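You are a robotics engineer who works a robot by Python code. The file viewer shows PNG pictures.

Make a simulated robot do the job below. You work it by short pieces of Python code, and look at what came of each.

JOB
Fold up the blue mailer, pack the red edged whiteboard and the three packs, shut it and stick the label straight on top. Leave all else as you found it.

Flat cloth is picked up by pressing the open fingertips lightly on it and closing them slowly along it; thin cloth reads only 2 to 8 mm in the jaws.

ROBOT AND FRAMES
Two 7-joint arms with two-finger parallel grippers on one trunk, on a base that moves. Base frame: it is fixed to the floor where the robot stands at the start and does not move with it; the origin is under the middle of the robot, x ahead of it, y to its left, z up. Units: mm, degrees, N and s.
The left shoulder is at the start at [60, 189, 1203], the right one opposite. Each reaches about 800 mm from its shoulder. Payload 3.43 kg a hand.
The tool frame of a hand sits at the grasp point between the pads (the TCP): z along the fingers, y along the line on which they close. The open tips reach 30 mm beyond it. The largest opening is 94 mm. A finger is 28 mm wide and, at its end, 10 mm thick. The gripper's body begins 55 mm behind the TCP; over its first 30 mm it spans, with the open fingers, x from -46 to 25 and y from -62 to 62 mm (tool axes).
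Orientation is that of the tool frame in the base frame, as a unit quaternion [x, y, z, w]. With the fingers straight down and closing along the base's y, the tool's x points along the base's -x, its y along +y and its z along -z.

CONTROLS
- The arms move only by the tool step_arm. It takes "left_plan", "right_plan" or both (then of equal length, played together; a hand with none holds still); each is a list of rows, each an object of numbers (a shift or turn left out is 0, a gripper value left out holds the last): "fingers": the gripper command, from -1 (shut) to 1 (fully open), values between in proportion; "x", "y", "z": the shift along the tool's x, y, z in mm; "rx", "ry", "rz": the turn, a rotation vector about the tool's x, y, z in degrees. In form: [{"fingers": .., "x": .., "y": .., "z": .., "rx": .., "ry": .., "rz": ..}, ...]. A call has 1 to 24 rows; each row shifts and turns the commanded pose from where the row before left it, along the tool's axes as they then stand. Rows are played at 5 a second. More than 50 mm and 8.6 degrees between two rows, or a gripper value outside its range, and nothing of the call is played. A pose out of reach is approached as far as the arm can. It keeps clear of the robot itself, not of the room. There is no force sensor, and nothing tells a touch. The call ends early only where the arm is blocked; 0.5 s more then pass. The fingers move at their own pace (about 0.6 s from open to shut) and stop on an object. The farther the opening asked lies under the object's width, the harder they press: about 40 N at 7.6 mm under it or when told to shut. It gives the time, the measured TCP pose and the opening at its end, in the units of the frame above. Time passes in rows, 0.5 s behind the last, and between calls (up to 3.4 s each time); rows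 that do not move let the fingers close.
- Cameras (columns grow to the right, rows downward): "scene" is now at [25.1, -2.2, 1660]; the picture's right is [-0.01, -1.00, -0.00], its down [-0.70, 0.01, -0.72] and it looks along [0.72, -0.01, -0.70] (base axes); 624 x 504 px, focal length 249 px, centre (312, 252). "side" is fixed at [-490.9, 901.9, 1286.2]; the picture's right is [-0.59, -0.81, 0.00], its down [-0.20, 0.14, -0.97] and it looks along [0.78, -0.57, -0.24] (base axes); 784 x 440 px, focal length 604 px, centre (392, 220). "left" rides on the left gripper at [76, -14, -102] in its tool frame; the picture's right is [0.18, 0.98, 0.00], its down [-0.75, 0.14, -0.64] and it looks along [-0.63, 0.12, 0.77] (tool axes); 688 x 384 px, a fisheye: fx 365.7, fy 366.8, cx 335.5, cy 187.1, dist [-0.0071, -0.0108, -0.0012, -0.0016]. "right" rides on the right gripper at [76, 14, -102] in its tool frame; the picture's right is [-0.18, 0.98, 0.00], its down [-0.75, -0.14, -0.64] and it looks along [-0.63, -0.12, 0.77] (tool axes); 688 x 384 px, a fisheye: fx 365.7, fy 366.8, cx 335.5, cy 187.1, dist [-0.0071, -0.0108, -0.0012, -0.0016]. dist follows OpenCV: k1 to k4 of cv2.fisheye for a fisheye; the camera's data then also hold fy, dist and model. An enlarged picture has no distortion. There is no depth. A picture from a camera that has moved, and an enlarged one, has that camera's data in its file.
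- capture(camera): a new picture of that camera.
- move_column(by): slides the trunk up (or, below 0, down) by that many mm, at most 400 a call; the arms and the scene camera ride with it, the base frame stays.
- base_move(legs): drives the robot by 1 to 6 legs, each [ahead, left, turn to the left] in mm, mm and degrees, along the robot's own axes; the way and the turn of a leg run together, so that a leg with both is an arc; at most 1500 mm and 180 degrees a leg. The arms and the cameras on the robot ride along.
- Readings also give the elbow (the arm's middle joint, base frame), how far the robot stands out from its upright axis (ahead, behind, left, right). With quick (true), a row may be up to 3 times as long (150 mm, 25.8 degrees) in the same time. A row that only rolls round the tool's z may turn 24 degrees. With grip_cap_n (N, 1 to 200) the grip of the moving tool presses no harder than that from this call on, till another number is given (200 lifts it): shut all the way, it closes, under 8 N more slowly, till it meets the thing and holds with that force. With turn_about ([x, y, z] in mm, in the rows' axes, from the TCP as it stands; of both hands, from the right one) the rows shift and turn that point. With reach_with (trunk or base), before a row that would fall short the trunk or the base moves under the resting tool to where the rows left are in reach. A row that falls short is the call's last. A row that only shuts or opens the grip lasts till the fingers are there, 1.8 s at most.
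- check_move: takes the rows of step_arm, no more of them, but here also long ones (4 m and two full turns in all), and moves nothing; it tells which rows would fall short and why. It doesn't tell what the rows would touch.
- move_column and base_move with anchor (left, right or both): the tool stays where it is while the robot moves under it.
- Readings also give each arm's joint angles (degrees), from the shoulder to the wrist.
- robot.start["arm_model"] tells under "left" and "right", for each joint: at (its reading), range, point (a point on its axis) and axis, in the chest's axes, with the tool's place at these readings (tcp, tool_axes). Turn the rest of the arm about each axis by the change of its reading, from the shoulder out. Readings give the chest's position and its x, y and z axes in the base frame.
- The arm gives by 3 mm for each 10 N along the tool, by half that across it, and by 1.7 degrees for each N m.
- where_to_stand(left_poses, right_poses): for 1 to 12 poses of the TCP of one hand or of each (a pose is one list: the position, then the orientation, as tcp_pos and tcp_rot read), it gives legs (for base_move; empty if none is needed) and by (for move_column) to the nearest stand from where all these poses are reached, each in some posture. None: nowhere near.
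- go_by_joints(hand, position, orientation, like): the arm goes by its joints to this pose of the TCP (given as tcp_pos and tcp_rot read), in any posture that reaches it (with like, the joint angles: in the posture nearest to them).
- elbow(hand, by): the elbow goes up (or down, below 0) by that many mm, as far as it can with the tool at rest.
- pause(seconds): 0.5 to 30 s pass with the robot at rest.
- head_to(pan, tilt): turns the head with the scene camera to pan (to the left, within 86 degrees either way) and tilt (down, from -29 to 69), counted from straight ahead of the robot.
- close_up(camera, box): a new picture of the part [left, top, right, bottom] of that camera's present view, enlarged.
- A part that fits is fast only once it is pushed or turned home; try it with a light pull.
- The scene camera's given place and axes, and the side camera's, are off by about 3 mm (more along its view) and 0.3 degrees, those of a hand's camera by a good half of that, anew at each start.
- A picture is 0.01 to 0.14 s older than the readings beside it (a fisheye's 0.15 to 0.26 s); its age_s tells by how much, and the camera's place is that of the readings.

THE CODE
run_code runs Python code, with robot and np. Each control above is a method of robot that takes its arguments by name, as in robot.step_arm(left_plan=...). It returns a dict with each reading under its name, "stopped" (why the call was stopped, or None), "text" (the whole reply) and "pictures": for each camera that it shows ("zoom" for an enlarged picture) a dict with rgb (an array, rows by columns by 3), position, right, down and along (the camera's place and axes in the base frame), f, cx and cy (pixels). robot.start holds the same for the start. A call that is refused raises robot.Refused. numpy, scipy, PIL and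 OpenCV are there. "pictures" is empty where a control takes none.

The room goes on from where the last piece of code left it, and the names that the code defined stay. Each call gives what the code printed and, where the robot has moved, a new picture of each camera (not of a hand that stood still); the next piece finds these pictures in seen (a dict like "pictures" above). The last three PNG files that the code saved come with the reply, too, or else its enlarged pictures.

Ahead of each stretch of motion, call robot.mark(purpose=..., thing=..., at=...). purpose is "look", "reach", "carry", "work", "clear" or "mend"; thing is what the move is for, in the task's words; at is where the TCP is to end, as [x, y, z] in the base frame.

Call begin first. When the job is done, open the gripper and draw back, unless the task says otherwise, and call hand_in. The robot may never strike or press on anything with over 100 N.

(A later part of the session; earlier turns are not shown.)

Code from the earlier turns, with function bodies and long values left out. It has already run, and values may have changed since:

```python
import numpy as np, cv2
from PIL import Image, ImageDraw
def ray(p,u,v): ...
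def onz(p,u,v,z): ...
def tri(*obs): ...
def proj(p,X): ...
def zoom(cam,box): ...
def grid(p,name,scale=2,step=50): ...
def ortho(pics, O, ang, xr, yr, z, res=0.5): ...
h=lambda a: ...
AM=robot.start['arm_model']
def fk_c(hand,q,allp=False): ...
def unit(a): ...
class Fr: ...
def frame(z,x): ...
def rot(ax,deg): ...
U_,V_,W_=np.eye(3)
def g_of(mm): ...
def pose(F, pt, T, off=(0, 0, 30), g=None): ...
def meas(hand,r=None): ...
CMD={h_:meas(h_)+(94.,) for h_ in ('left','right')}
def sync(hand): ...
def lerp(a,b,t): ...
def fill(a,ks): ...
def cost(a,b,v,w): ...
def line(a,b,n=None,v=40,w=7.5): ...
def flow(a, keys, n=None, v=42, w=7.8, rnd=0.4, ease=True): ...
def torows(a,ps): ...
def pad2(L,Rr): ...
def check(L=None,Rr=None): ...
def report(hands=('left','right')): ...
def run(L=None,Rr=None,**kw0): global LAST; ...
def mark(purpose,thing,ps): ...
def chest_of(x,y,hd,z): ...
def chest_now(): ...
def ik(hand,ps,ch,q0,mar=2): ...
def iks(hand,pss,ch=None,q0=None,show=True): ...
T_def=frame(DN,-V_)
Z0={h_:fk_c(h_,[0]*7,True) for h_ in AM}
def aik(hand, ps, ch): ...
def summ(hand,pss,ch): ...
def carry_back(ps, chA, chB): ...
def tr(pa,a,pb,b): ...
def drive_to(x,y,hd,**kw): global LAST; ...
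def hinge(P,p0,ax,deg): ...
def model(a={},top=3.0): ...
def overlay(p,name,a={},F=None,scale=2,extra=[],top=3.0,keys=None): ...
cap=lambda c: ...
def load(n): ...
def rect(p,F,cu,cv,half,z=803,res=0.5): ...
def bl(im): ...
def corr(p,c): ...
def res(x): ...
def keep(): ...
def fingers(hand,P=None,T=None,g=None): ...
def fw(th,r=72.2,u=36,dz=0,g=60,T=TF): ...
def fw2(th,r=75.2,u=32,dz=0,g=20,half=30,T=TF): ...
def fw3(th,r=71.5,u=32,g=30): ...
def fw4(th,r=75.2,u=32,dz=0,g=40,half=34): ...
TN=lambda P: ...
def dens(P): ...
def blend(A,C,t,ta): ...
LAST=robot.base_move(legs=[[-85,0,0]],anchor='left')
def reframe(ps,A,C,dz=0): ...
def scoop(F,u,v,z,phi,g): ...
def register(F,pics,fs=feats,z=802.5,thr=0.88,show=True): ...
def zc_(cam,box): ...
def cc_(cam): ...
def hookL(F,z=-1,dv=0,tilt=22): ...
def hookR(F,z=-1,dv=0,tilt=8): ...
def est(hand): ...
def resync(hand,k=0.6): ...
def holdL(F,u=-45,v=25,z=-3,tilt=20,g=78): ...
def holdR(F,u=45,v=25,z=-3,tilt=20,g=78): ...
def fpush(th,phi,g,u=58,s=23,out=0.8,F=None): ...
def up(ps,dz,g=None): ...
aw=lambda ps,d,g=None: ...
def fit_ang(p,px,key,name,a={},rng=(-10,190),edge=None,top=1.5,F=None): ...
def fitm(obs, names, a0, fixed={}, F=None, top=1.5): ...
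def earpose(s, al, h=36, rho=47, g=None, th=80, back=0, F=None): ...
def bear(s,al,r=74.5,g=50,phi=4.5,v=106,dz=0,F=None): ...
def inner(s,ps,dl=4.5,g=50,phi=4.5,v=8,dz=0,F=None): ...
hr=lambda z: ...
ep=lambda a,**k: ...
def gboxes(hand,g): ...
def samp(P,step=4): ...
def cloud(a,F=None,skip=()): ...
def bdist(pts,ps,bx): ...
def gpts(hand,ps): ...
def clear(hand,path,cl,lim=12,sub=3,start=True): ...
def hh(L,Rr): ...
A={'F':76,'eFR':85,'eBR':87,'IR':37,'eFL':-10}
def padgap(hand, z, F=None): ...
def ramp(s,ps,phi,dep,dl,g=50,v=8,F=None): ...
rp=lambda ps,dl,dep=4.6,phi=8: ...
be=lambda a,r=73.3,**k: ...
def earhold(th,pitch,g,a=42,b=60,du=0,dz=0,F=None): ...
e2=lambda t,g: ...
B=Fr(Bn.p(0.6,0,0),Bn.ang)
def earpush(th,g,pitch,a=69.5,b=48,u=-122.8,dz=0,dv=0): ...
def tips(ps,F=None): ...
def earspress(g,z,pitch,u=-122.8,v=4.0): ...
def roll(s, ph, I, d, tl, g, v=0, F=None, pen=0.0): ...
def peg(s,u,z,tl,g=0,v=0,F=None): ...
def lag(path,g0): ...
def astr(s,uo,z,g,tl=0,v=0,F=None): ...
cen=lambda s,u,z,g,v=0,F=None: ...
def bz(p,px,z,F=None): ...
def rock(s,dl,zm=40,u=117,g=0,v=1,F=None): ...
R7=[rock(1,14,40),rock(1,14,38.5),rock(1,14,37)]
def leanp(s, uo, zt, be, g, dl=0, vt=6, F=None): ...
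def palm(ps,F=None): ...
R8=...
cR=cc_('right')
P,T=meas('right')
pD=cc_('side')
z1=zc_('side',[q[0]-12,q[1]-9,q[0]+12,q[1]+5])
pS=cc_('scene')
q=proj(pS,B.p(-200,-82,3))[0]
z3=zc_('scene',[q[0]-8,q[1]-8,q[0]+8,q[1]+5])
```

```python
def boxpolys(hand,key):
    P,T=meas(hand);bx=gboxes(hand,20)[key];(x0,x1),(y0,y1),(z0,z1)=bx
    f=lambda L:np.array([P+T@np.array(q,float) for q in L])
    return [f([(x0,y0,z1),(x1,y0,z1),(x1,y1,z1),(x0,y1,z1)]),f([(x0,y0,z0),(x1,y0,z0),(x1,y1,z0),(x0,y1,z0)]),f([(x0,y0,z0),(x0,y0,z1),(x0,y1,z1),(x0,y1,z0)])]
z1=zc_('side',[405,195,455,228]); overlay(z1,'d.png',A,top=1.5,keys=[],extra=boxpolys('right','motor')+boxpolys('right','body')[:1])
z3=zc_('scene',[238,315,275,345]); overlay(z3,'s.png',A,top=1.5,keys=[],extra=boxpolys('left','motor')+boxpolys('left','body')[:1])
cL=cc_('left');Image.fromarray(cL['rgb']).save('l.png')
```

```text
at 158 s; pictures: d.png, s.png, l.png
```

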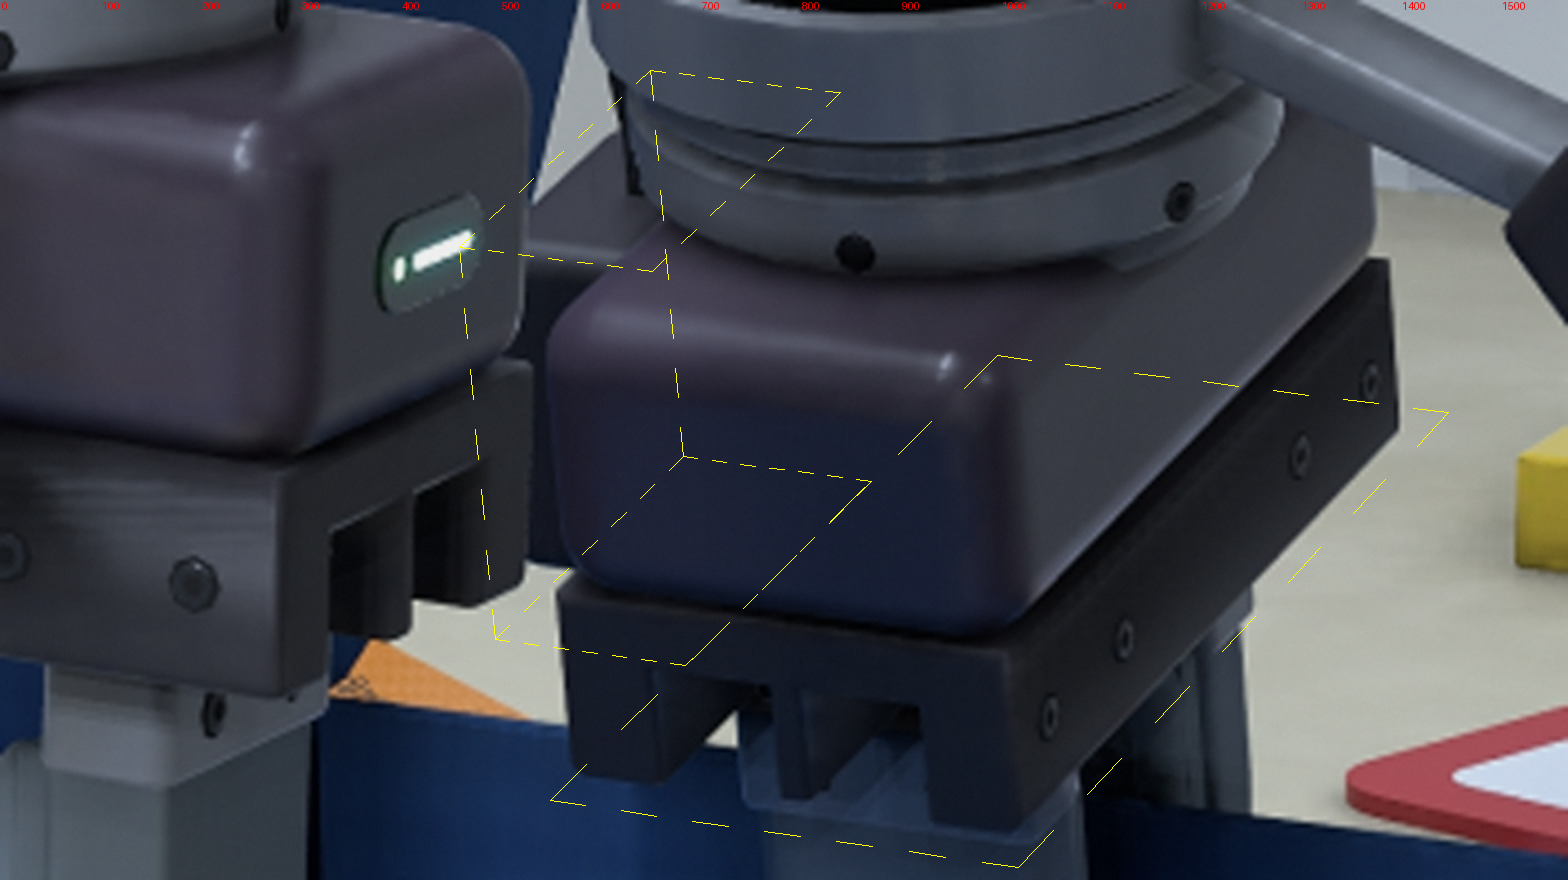

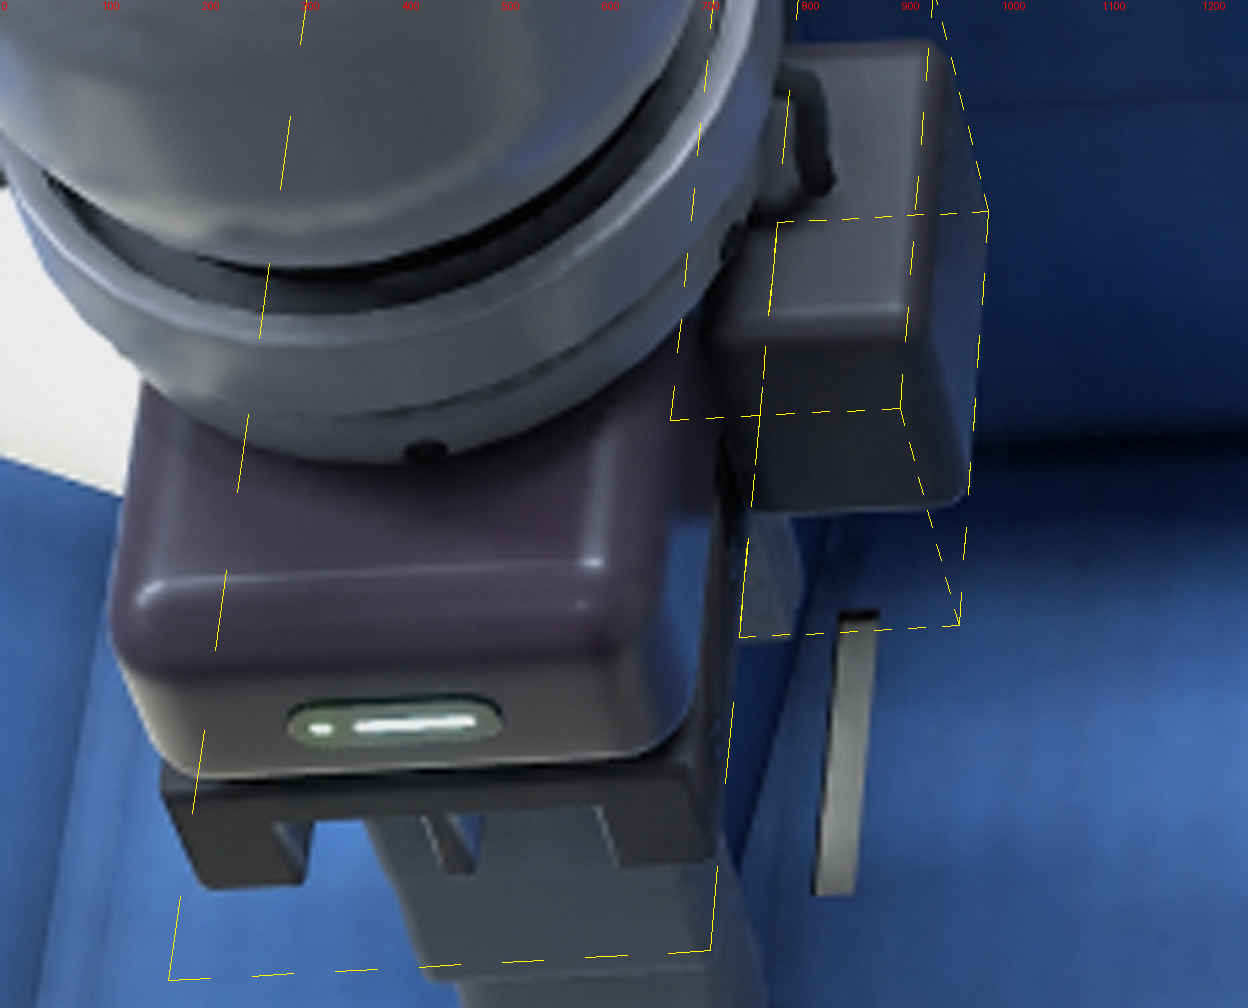

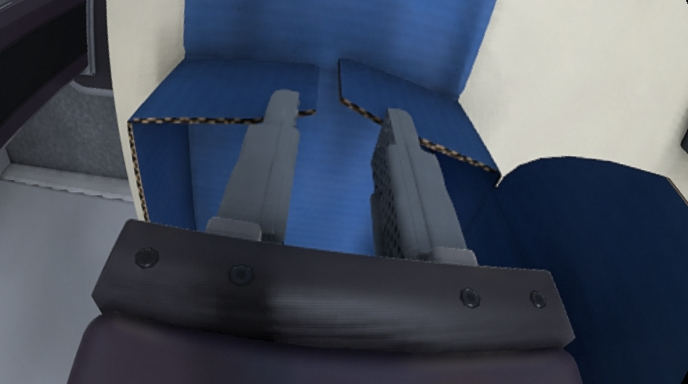

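```python
ch=chest_now()
def shoulder(hand): 
    ch=chest_now();return B.inv(ch[0]+ch[1]@Z0[hand][2][0])
print(shoulder('right'),shoulder('left'))
def leanI(s,ui,zt,be,g,dl=0,vt=6,F=None):
    # inner pad's tip at (ui,vt,zt); dl>0 tilts inward
    F=F or B;T=rot(U_,be)@rot(V_,-s*dl)@T_def
    return pose(F,(s*ui,vt,zt),T,off=(0,s*g/2,30),g=g)
def zerolat(s,hand,be,u=117,v=5):
    sh=shoulder(hand);return -np.degrees(np.arctan(np.sin(np.radians(be))*s*(sh[0]-s*u)/(v-sh[1])))
def palm(ps,F=None,y=0): return (F or B).inv(ps[0]+ps[1]@np.array([23,y,-56.])).round(1)
R8=[leanI(1,112,16.5,0,26,10,3),leanI(1,111,18.5,1,26,3.5,3)]
for be,zt in [(5,20),(12,21.5),(19,23),(26,24.5)]:
    dl=zerolat(1,'right',be);R8.append(leanI(1,111.3+(81-zt)*np.tan(np.radians(dl))/np.cos(np.radians(be)),zt,be,26,dl,4))
R8+=[leanI(1,106,25,31.5,26,-3,5),leanI(1,108,25,33,26,3,5)]
for p in R8: print(tips(p),palm(p))
def pressp(s,ze,be=33,dl=3,uo=123.8,g=0,w=14.8,vt=5,dv=0,F=None):
    p=leanp(s,uo,ze-(86*np.cos(np.radians(be))-23*np.sin(np.radians(be))),be,w,dl,vt+dv,F);return (p[0],p[1],g)
R9=[pressp(1,84),pressp(1,78),pressp(1,71),pressp(1,64),pressp(1,60)]
print([ (tips((p[0],p[1],14.8)),palm(p)) for p in R9[:1]])
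pl=CMD['left'];L8=[up(pl,-3),up(pl,-6)]+[up(pl,-6)]*6
print(check(L8+[L8[-1]]*5,R8+R9)[:300]);summ('right',R8+R9[-1:],ch)
```

```text
[ 228.34 -384.2   312.  ] [-148.91 -365.9   311.56]
[array([112. ,   3. ,  16.5]), array([137.6,   3. ,  21. ])] [109.9 -20.  103.5]
[array([111. ,   3. ,  18.5]), array([137. ,   3. ,  20.1])] [118.7 -21.5 104.7]
[array([109.8,   4. ,  20. ]), array([135.8,   4.1,  19.4])] [124.9 -26.4 103.3]
[array([107.7,   4. ,  21.5]), array([133.6,   4.3,  20. ])] [125.8 -36.2  99.9]
[array([105.6,   4. ,  23. ]), array([131.5,   4.8,  20.7])] [126.5 -45.2  95.3]
[array([103.4,   4. ,  24.5]), array([129.2,   5.4,  21.6])] [127.  -53.4  89.7]
[array([106.,   5.,  25.]), array([132. ,   5.7,  23.8])] [123.5 -59.1  85.6]
[array([108.,   5.,  25.]), array([134. ,   4.3,  26.1])] [116.5 -61.4  85.1]
[([array([111.8,   5.2,  24.1]), array([126.6,   4.8,  24.7])], array([114.7, -61.1,  83.9]))]
CHECK: every row is in reach
every row is in reach
  right (16, array([-23.,  36.,  93.,   5., -12.,  50.,  29.]), array([-23.,  65.,   5.,  94., -26.,  22.,  45.]))
  right (15, array([-20.,  31.,  93.,  14.,  -5.,  42.,  21.]), array([-20.,  63.,   7.,  96., -15.,  15.,  31.]))
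  right (14, array([-18.,  26.,  92.,  27.,   0.,  31.,  15.]), array([-18.,  61.,   7., 101.,   1.,   5.,  14.]))
  right (14, array([-18.,  20.,  93.,  37.,   0.,  18.,  15.]), array([-18.,  61.,   7., 108.,  -1.,  -8.,  16.]))
  right (14, array([-18.,  17.,  94.,  45.,   1.,   4.,  14.]), array([-18.,  61.,   8., 113.,  -0., -22.,  15.]))
  right (14, array([-19.,  16.,  94.,  52.,   0.,  -9.,  14.]), array([-19.,  62.,   9., 117.,   0., -35.,  14.]))
  right (14, array([-23.,  17.,  92.,  57.,  24., -18.,  -6.]), array([-23.,  66.,   5., 121.,  11., -43.,   9.]))
  right (15, array([-27.,  19.,  91.,  56.,  47., -22., -24.]), array([-27.,  80., -23., 134.,  23., -44.,   4.]))
  right (13, array([-27.,  26.,  90.,  52.,  44., -23., -20.]), array([-27.,  68.,  10., 113.,  23., -44.,   4.]))
at 158 s; pictures: scene, side
```

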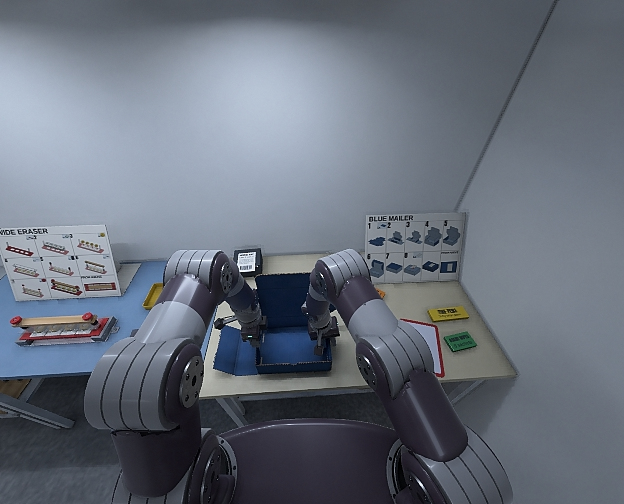

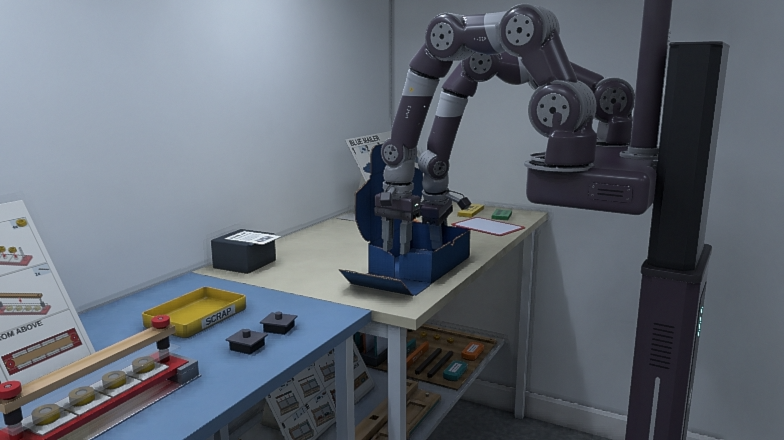

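```python
def Tlean(s,be,dl): return rot(V_,-s*dl)@rot(U_,be)@T_def
def leanI(s,ui,zt,be,g,dl=0,vt=6,F=None): return pose(F or B,(s*ui,vt,zt),Tlean(s,be,dl),off=(0,s*g/2,30),g=g)
def leanp(s,uo,zt,be,g,dl=0,vt=6,F=None):
    uc=uo-g/2/np.cos(np.radians(dl))+(77.5-zt)*np.tan(np.radians(dl))
    return pose(F or B,(s*uc,vt,zt),Tlean(s,be,dl),off=(0,0,30),g=g)
def zerolat(s,hand,be,u=117,v=5):
    sh=shoulder(hand);return -np.degrees(np.arcsin(np.tan(np.radians(be))*s*(sh[0]-s*u)/(v-sh[1])))
R8=[leanI(1,112,16.5,0,26,10,3),leanI(1,111,18.5,1,26,3.5,3)]
for be,zt in [(5,20),(12,21.5),(19,23),(26,24.5)]:
    dl=zerolat(1,'right',be);R8.append(leanI(1,111.3+(81-zt)*np.tan(np.radians(dl)),zt,be,26,dl,4))
R8+=[leanI(1,105,25.5,31,26,-3.5,5),leanI(1,107.5,25,33,26,3,5)]
for p in R8: print(tips(p),palm(p))
print(check(L8,R8)[:100]);summ('right',R8[2:6],ch)
mark('work','blue mailer: bring the gripper body over the right wall to press its top down',R8[-1])
run(L8,R8)
z1=zc_('side',[412,212,482,262]); overlay(z1,'d.png',A,top=1.5,keys=[])
cR=cc_('right');overlay(cR,'r.png',A,top=1.5,keys=['SR','slotRa','slotRb'])
zS=zc_('scene',[240,260,400,390]);overlay(zS,'s.png',A,top=1.5)
```

```text
[array([112. ,   3. ,  16.5]), array([137.6,   3. ,  21. ])] [109.9 -20.  103.5]
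[array([111. ,   3. ,  18.5]), array([137. ,   3. ,  20.1])] [118.8 -21.5 104.7]
[array([109.8,   4. ,  20. ]), array([135.8,   4. ,  19.3])] [124.9 -26.4 103.3]
[array([107.7,   4. ,  21.5]), array([133.6,   4. ,  19.9])] [125.5 -36.4  99.9]
[array([105.6,   4. ,  23. ]), array([131.4,   4. ,  20.4])] [125.8 -45.7  95.2]
[array([103.3,   4. ,  24.5]), array([129.1,   4. ,  20.9])] [125.6 -54.4  89.2]
[array([105. ,   5. ,  25.5]), array([131. ,   5. ,  23.9])] [121.8 -59.   86.5]
[array([107.5,   5. ,  25. ]), array([133.5,   5. ,  26.4])] [117.4 -61.1  85.2]
CHECK: every row is in reach
every row is in reach
  right (14, array([-18.,  26.,  92.,  27.,   0.,  31.,  15.]), array([-18.,  61.,   7., 101.,   1.,   5.,  15.]))
  right (14, array([-18.,  20.,  93.,  37.,   0.,  18.,  15.]), array([-18.,  61.,   7., 108.,  -1.,  -8.,  16.]))
  right (14, array([-19.,  17.,  94.,  45.,   1.,   4.,  16.]), array([-19.,  60.,   9., 112.,  -0., -22.,  17.]))
  right (13, array([-19.,  18.,  90.,  56.,   0., -11.,  17.]), array([-19.,  61.,  12., 115.,   0., -35.,  18.]))
left tip(box) [-123.68    5.88   67.23] err [-0.28  0.35  4.3 ] rot err [ 0.6   0.12 -0.1 ] grip 33.9 q [-1.2, 27.3, 52.8, 79.8, -1.1, 17.8, -84.9]
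right tip(box) [120.48   3.54  26.52] err [ 0.07 -1.54  0.79] rot err [0.18 0.1  0.09] grip 26.7 q [-27.5, 61.8, 12.7, 116.6, 22.9, -43.4, 2.6]
t 160.5 chest [264.9, -233.7, 1211.4]
at 160 s; pictures: scene, right, side, d.png, r.png, s.png
```

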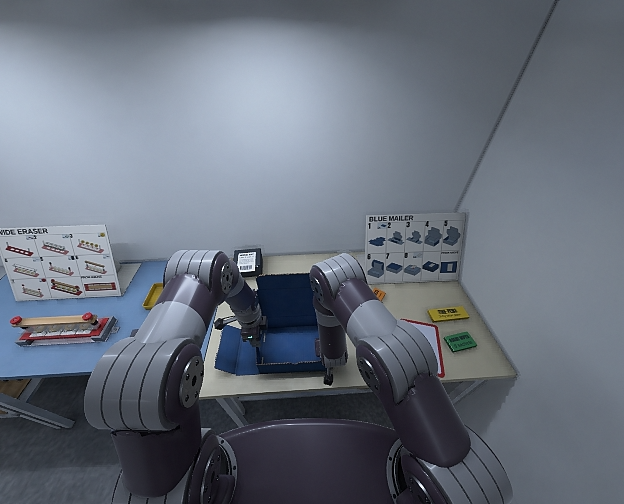

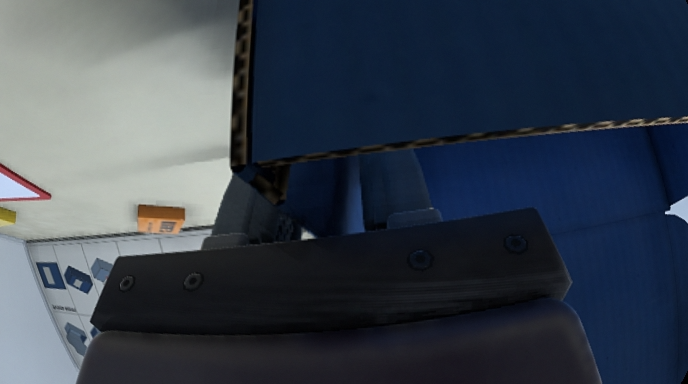

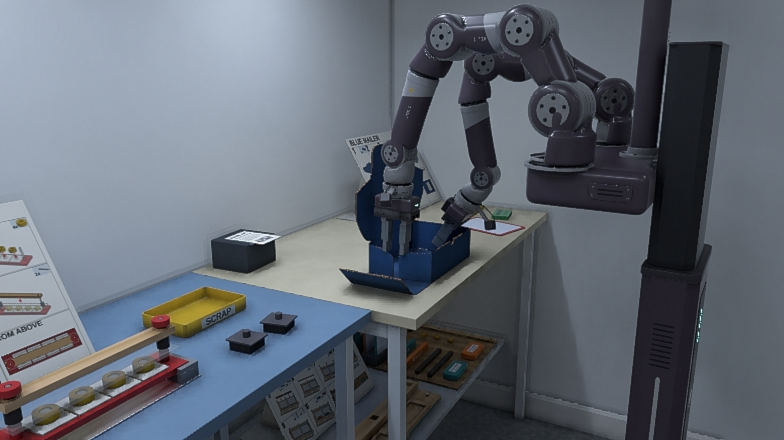

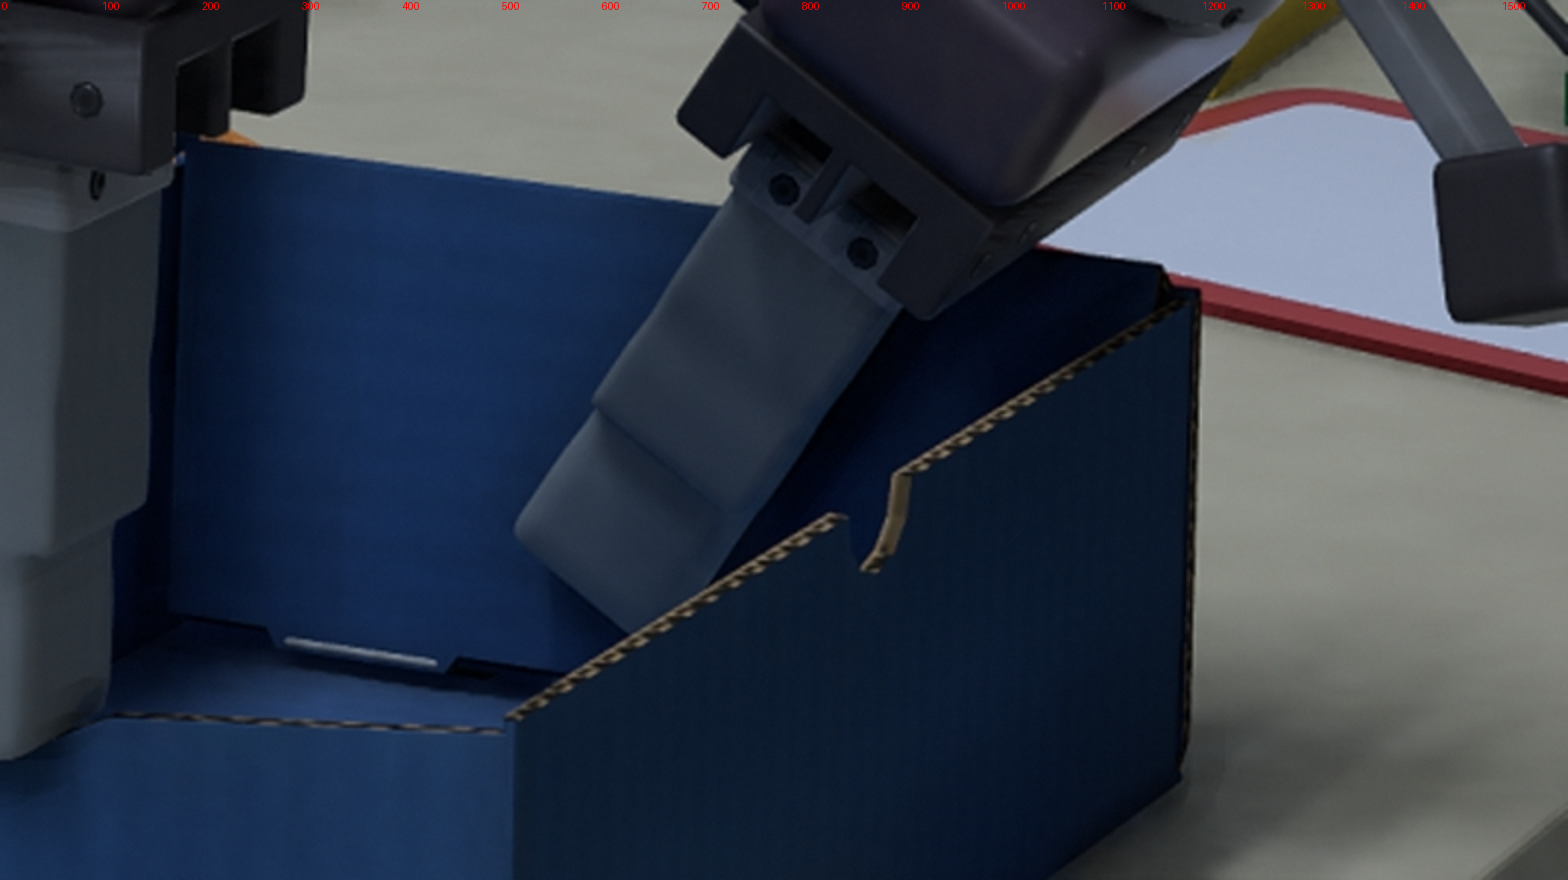

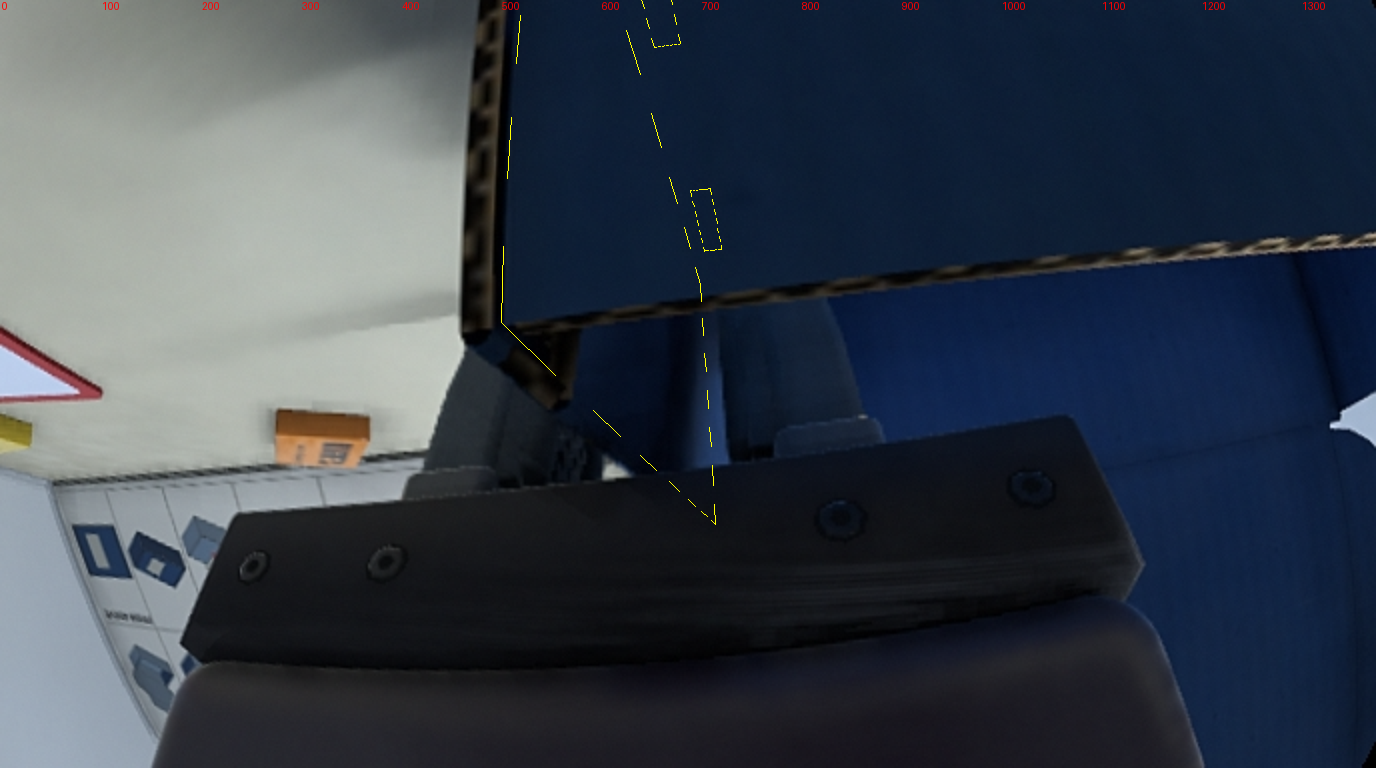

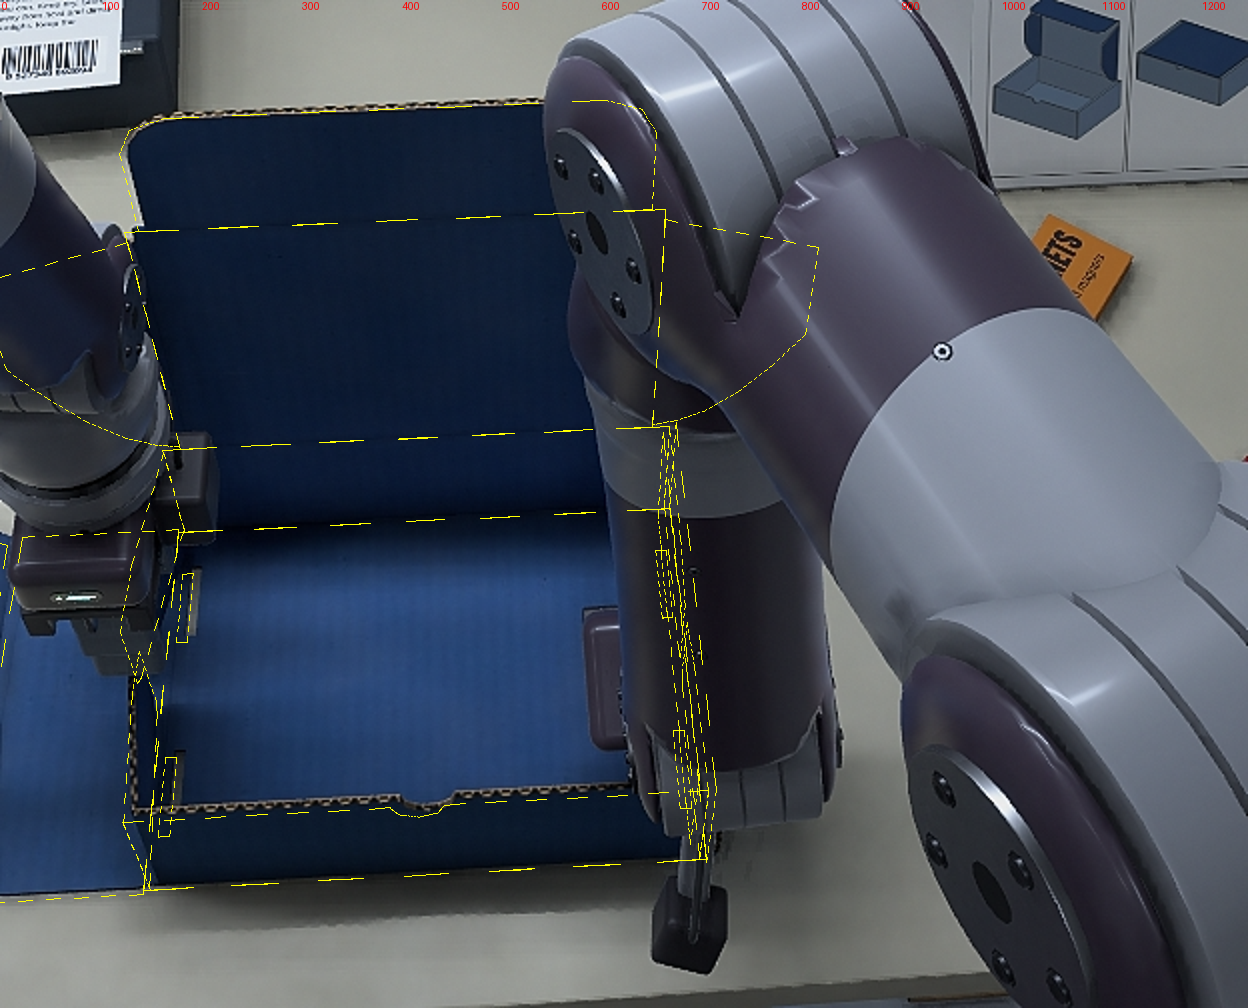

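```python
B=Fr(B.p(3.3,2.0,0),B.ang)
def pressp(s,ze,be=33,dl=3,uo=123.8,g=0,w=14.8,vt=3,dv=0,F=None):
    p=leanp(s,uo,ze-(86*np.cos(np.radians(be))-23*np.sin(np.radians(be))),be,w,dl,vt+dv,F);return (p[0],p[1],g)
R9=[pressp(1,84.5,g=15),pressp(1,84.5),pressp(1,80),pressp(1,74,dv=0.3),pressp(1,68,dv=0.6),pressp(1,63,dv=1)]
mark('work','blue mailer: press the right inner wall out and its top down till the tabs click',R9[-1])
run(None,R9,grip_cap_n=12)
print(palm(meas('right')),LAST['text'][-120:])
z1=zc_('side',[412,212,482,262]); overlay(z1,'d.png',A,top=1.5,keys=[])
cR=cc_('right');overlay(cR,'r.png',A,top=1.5,keys=['SR'])
```

```text
left tip(box) [-127.02    4.     67.24] err [-0.32  0.26  4.3 ] rot err [1.02 0.11 0.  ] grip 34.0 q [-1.2, 27.6, 52.8, 79.5, -1.0, 17.6, -84.9]
right tip(box) [118.7    1.08  17.28] err [-1.51 -2.14 14.37] rot err [-1.73  0.44 -0.48] grip 15.2 q [-26.5, 63.0, 12.5, 114.9, 22.2, -40.6, 2.6]
t 162.9 chest [262.3, -234.6, 1210.7]
[115.5 -63.2  78.8] ]
chest axes: [[0.9266, 0.376, 0.0015], [-0.376, 0.9266, -0.0006], [-0.0016, -0.0001, 1.0]]
head pan, tilt: [-0.5, 44.0]
at 163 s; pictures: scene, right, side, d.png, r.png
```

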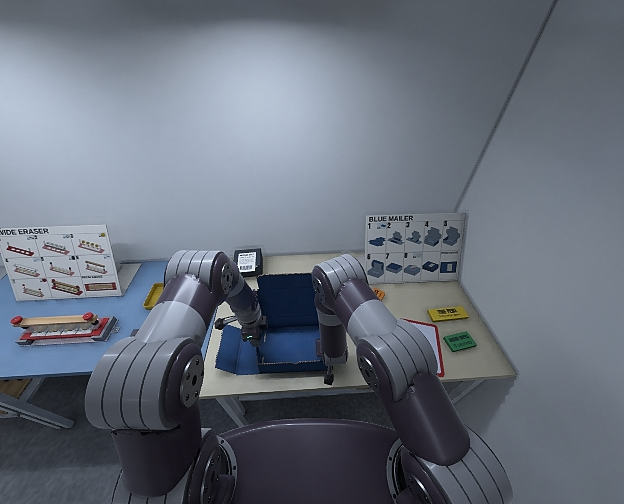

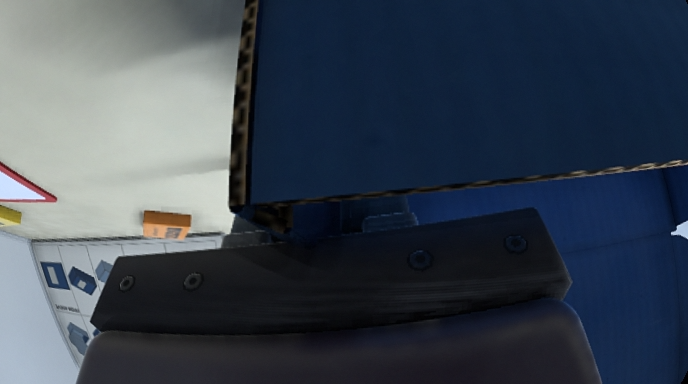

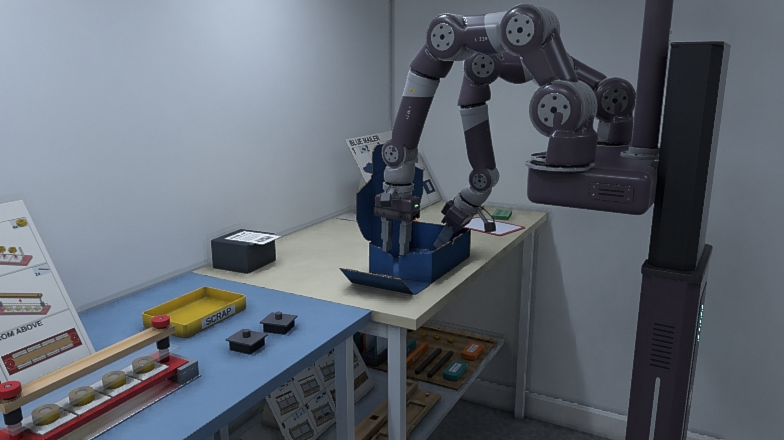

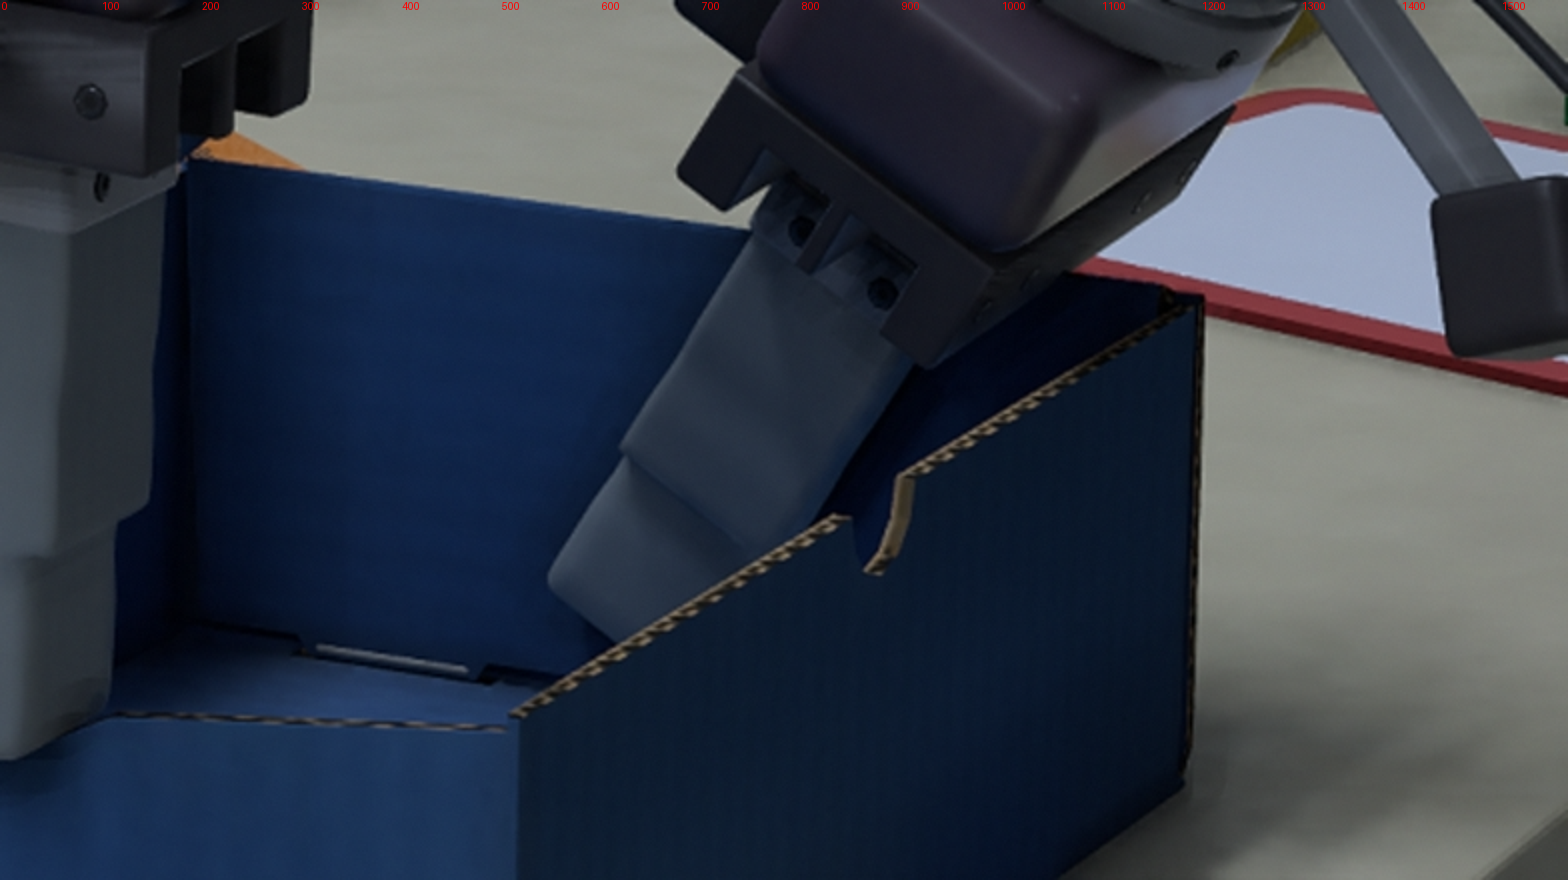

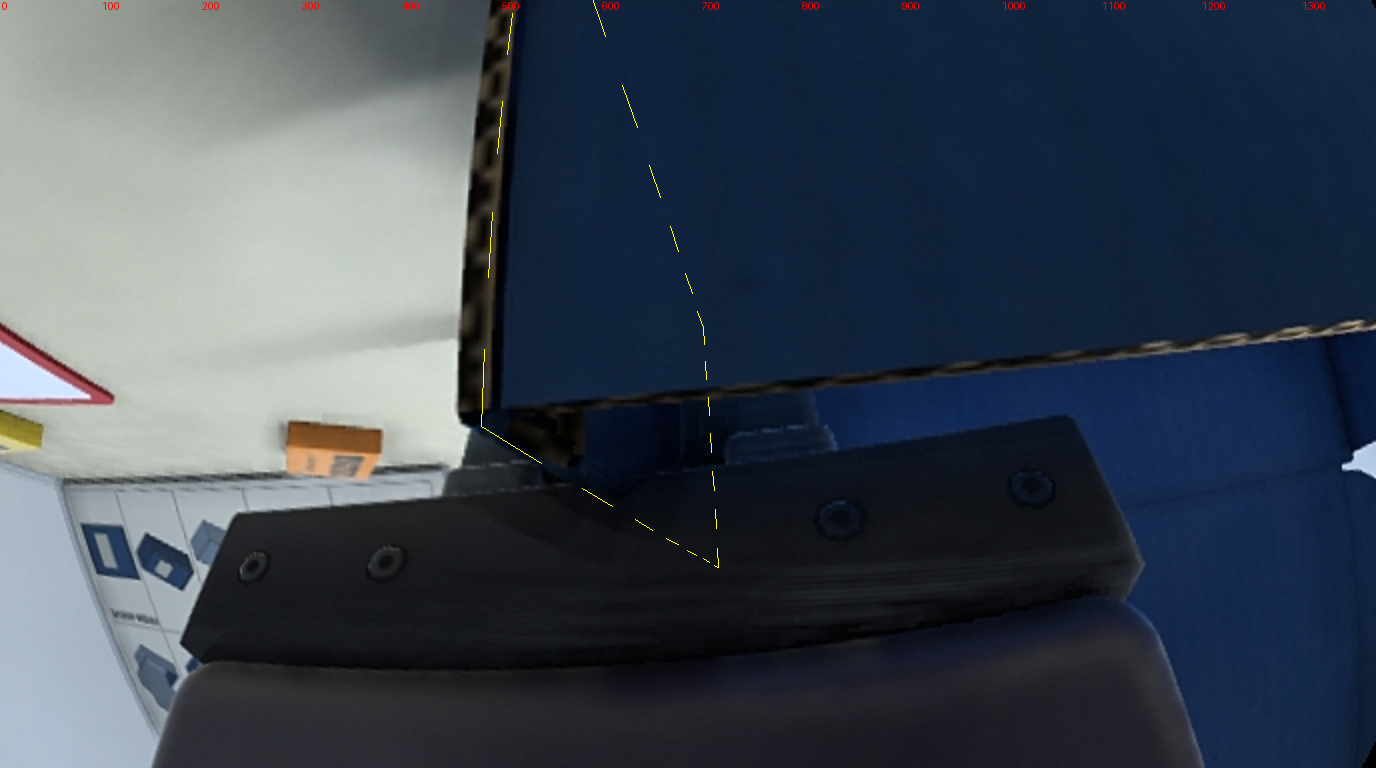

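```python
z1=zc_('side',[416,248,436,260]); Image.fromarray(z1['rgb']).resize((1568,880),Image.BICUBIC).save('d.png')
z2=zc_('right',[215,170,325,260]); Image.fromarray((np.clip((z2['rgb']/255.)**0.55,0,1)*255).astype(np.uint8)).resize((1100,1100),Image.BICUBIC).save('r.png')
print(z2['rgb'].shape)
```

```text
(688, 688, 3)
at 163 s; pictures: d.png, r.png
```

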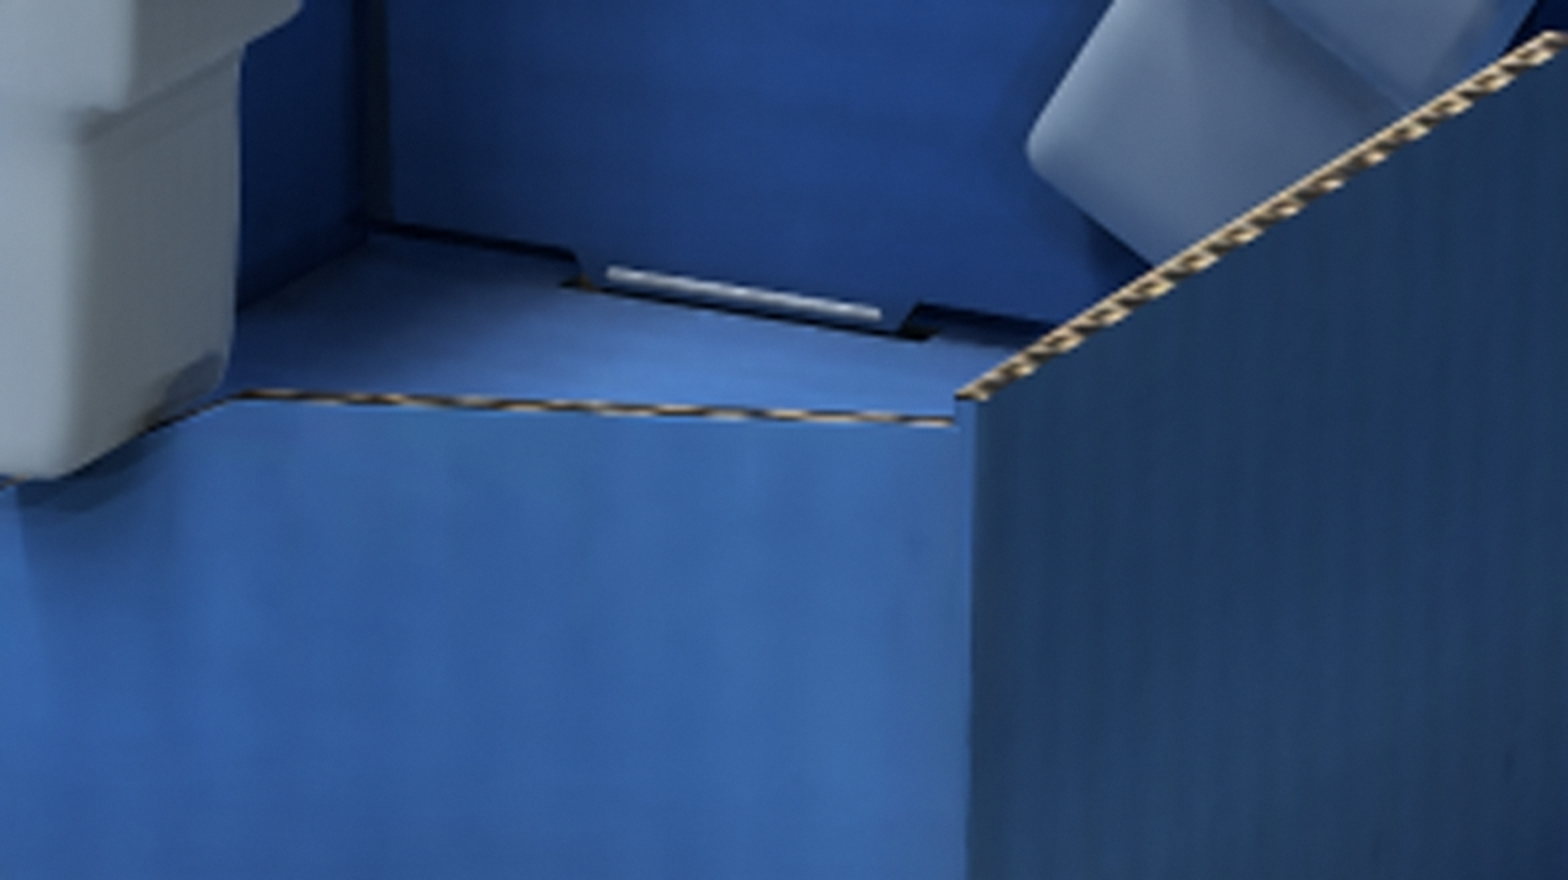

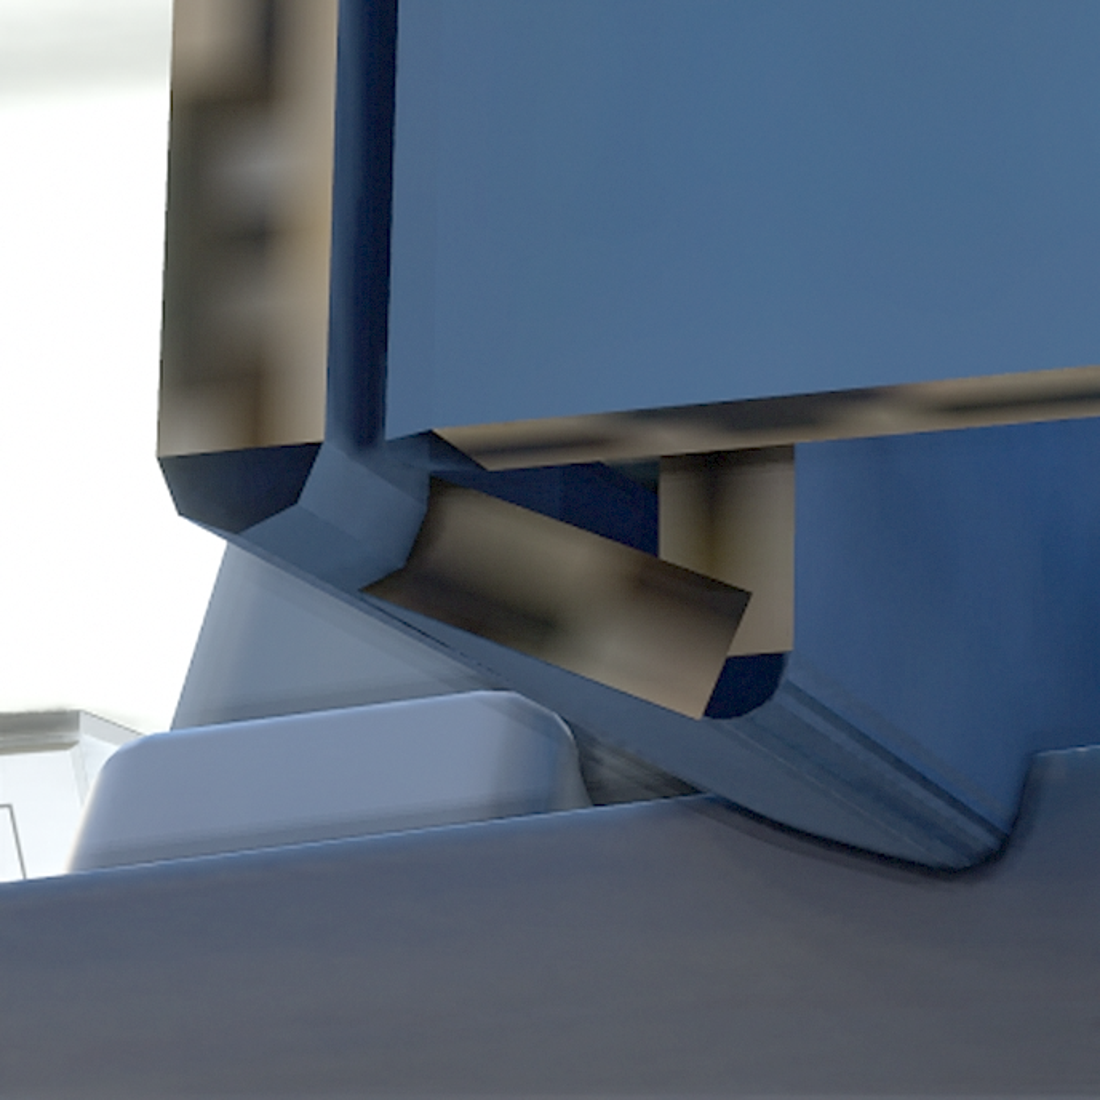

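```python
p0=pressp(1,63,dv=1);print(palm(p0))
def pressq(s,ze,be,ve,**k):
    p=pressp(s,ze,be=be,**k);d=ve-palm(p)[1];return aw(p,(0,d,0))
ve=palm(p0)[1]
R10=[pressq(1,61,34.5,ve+0.3),pressq(1,58.5,36,ve+0.6),pressq(1,56.5,36.5,ve+0.9)]
print([palm(p) for p in R10],check(None,R10)[:40])
mark('work','blue mailer: press the right inner wall out and its top down till the tabs click',R10[-1])
run(None,R10,grip_cap_n=8.5)
print(palm(meas('right')),LAST['text'][-120:])
def tabpics():
    z1=zc_('side',[416,248,436,260]); Image.fromarray(z1['rgb']).resize((1176,660),Image.BICUBIC).save('d.png')
    z2=zc_('right',[215,170,325,260]); Image.fromarray((np.clip((z2['rgb']/255.)**0.55,0,1)*255).astype(np.uint8)).save('r.png')
tabpics()
```

```text
[117.2 -62.1  62.9]
CHECK: every row is in reach
[array([117.3, -61.8,  60.9]), array([117.4, -61.5,  58.4]), array([117.5, -61.2,  56.4])] every row is in reach
STOPPED stopped in row 3 (right hand): the arm was blocked; the commanded pose is now the measured one time_s: 164.1
left_tcp_pos: [598.0, 97.8, 898.5]
left_tcp_rot: [0.537, 0.843, 0.023, 0.014]
left_grip_width: 34.1
left_joint angles: [-1.2, 26.9, 52.8, 79.9, -1.2, 17.3, -84.8]
left_elbow: [468.4, 47.3, 1344.7]
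right_tcp_pos: [683.4, -132.0, 843.3]
right_tcp_rot: [-0.21, 0.941, 0.039, 0.263]
right_grip_width: 14.7
right_joint angles: [-26.2, 61.9, 12.7, 115.3, 21.3, -40.0, 3.1]
right_elbow: [593.9, -160.9, 1293.8]
right joints allow a turn about the tool's z of: [170.0, -170.0]
trunk travel left (down, up): [-783.0, 207.0]
robot x, y, heading: [263.5, -237.2, 22.0]
stands out: [479.0, 253.0, 286.0, 276.0]
chest position: [266.1, -233.4, 1209.7]
chest axes: [[0.9265, 0.3763, -0.0013], [-0.3763, 0.9265, -0.0004], [0.001, 0.0009, 1.0]]
head pan, tilt: [-0.5, 44.0]
stopped in row 3 (right hand): the arm was blocked; the commanded pose is now the measured one
left tip(box) [-126.62    8.52   68.54] err [0.04 4.61 5.6 ] rot err [1.34 0.04 0.  ] grip 34.1 q [-1.2, 26.9, 52.8, 79.9, -1.2, 17.3, -84.8]
right tip(box) [118.85   3.11  17.54] err [-1.31 -2.79 18.17] rot err [-5.72  0.89 -0.54] grip 14.7 q [-26.2, 61.9, 12.7, 115.3, 21.3, -40.0, 3.1]
[116.2 -60.6  79.6] d pan, tilt: [-0.5, 44.0]
stopped in row 3 (right hand): the arm was blocked; the commanded pose is now the measured one
at 164 s; pictures: scene, side, d.png, r.png
```

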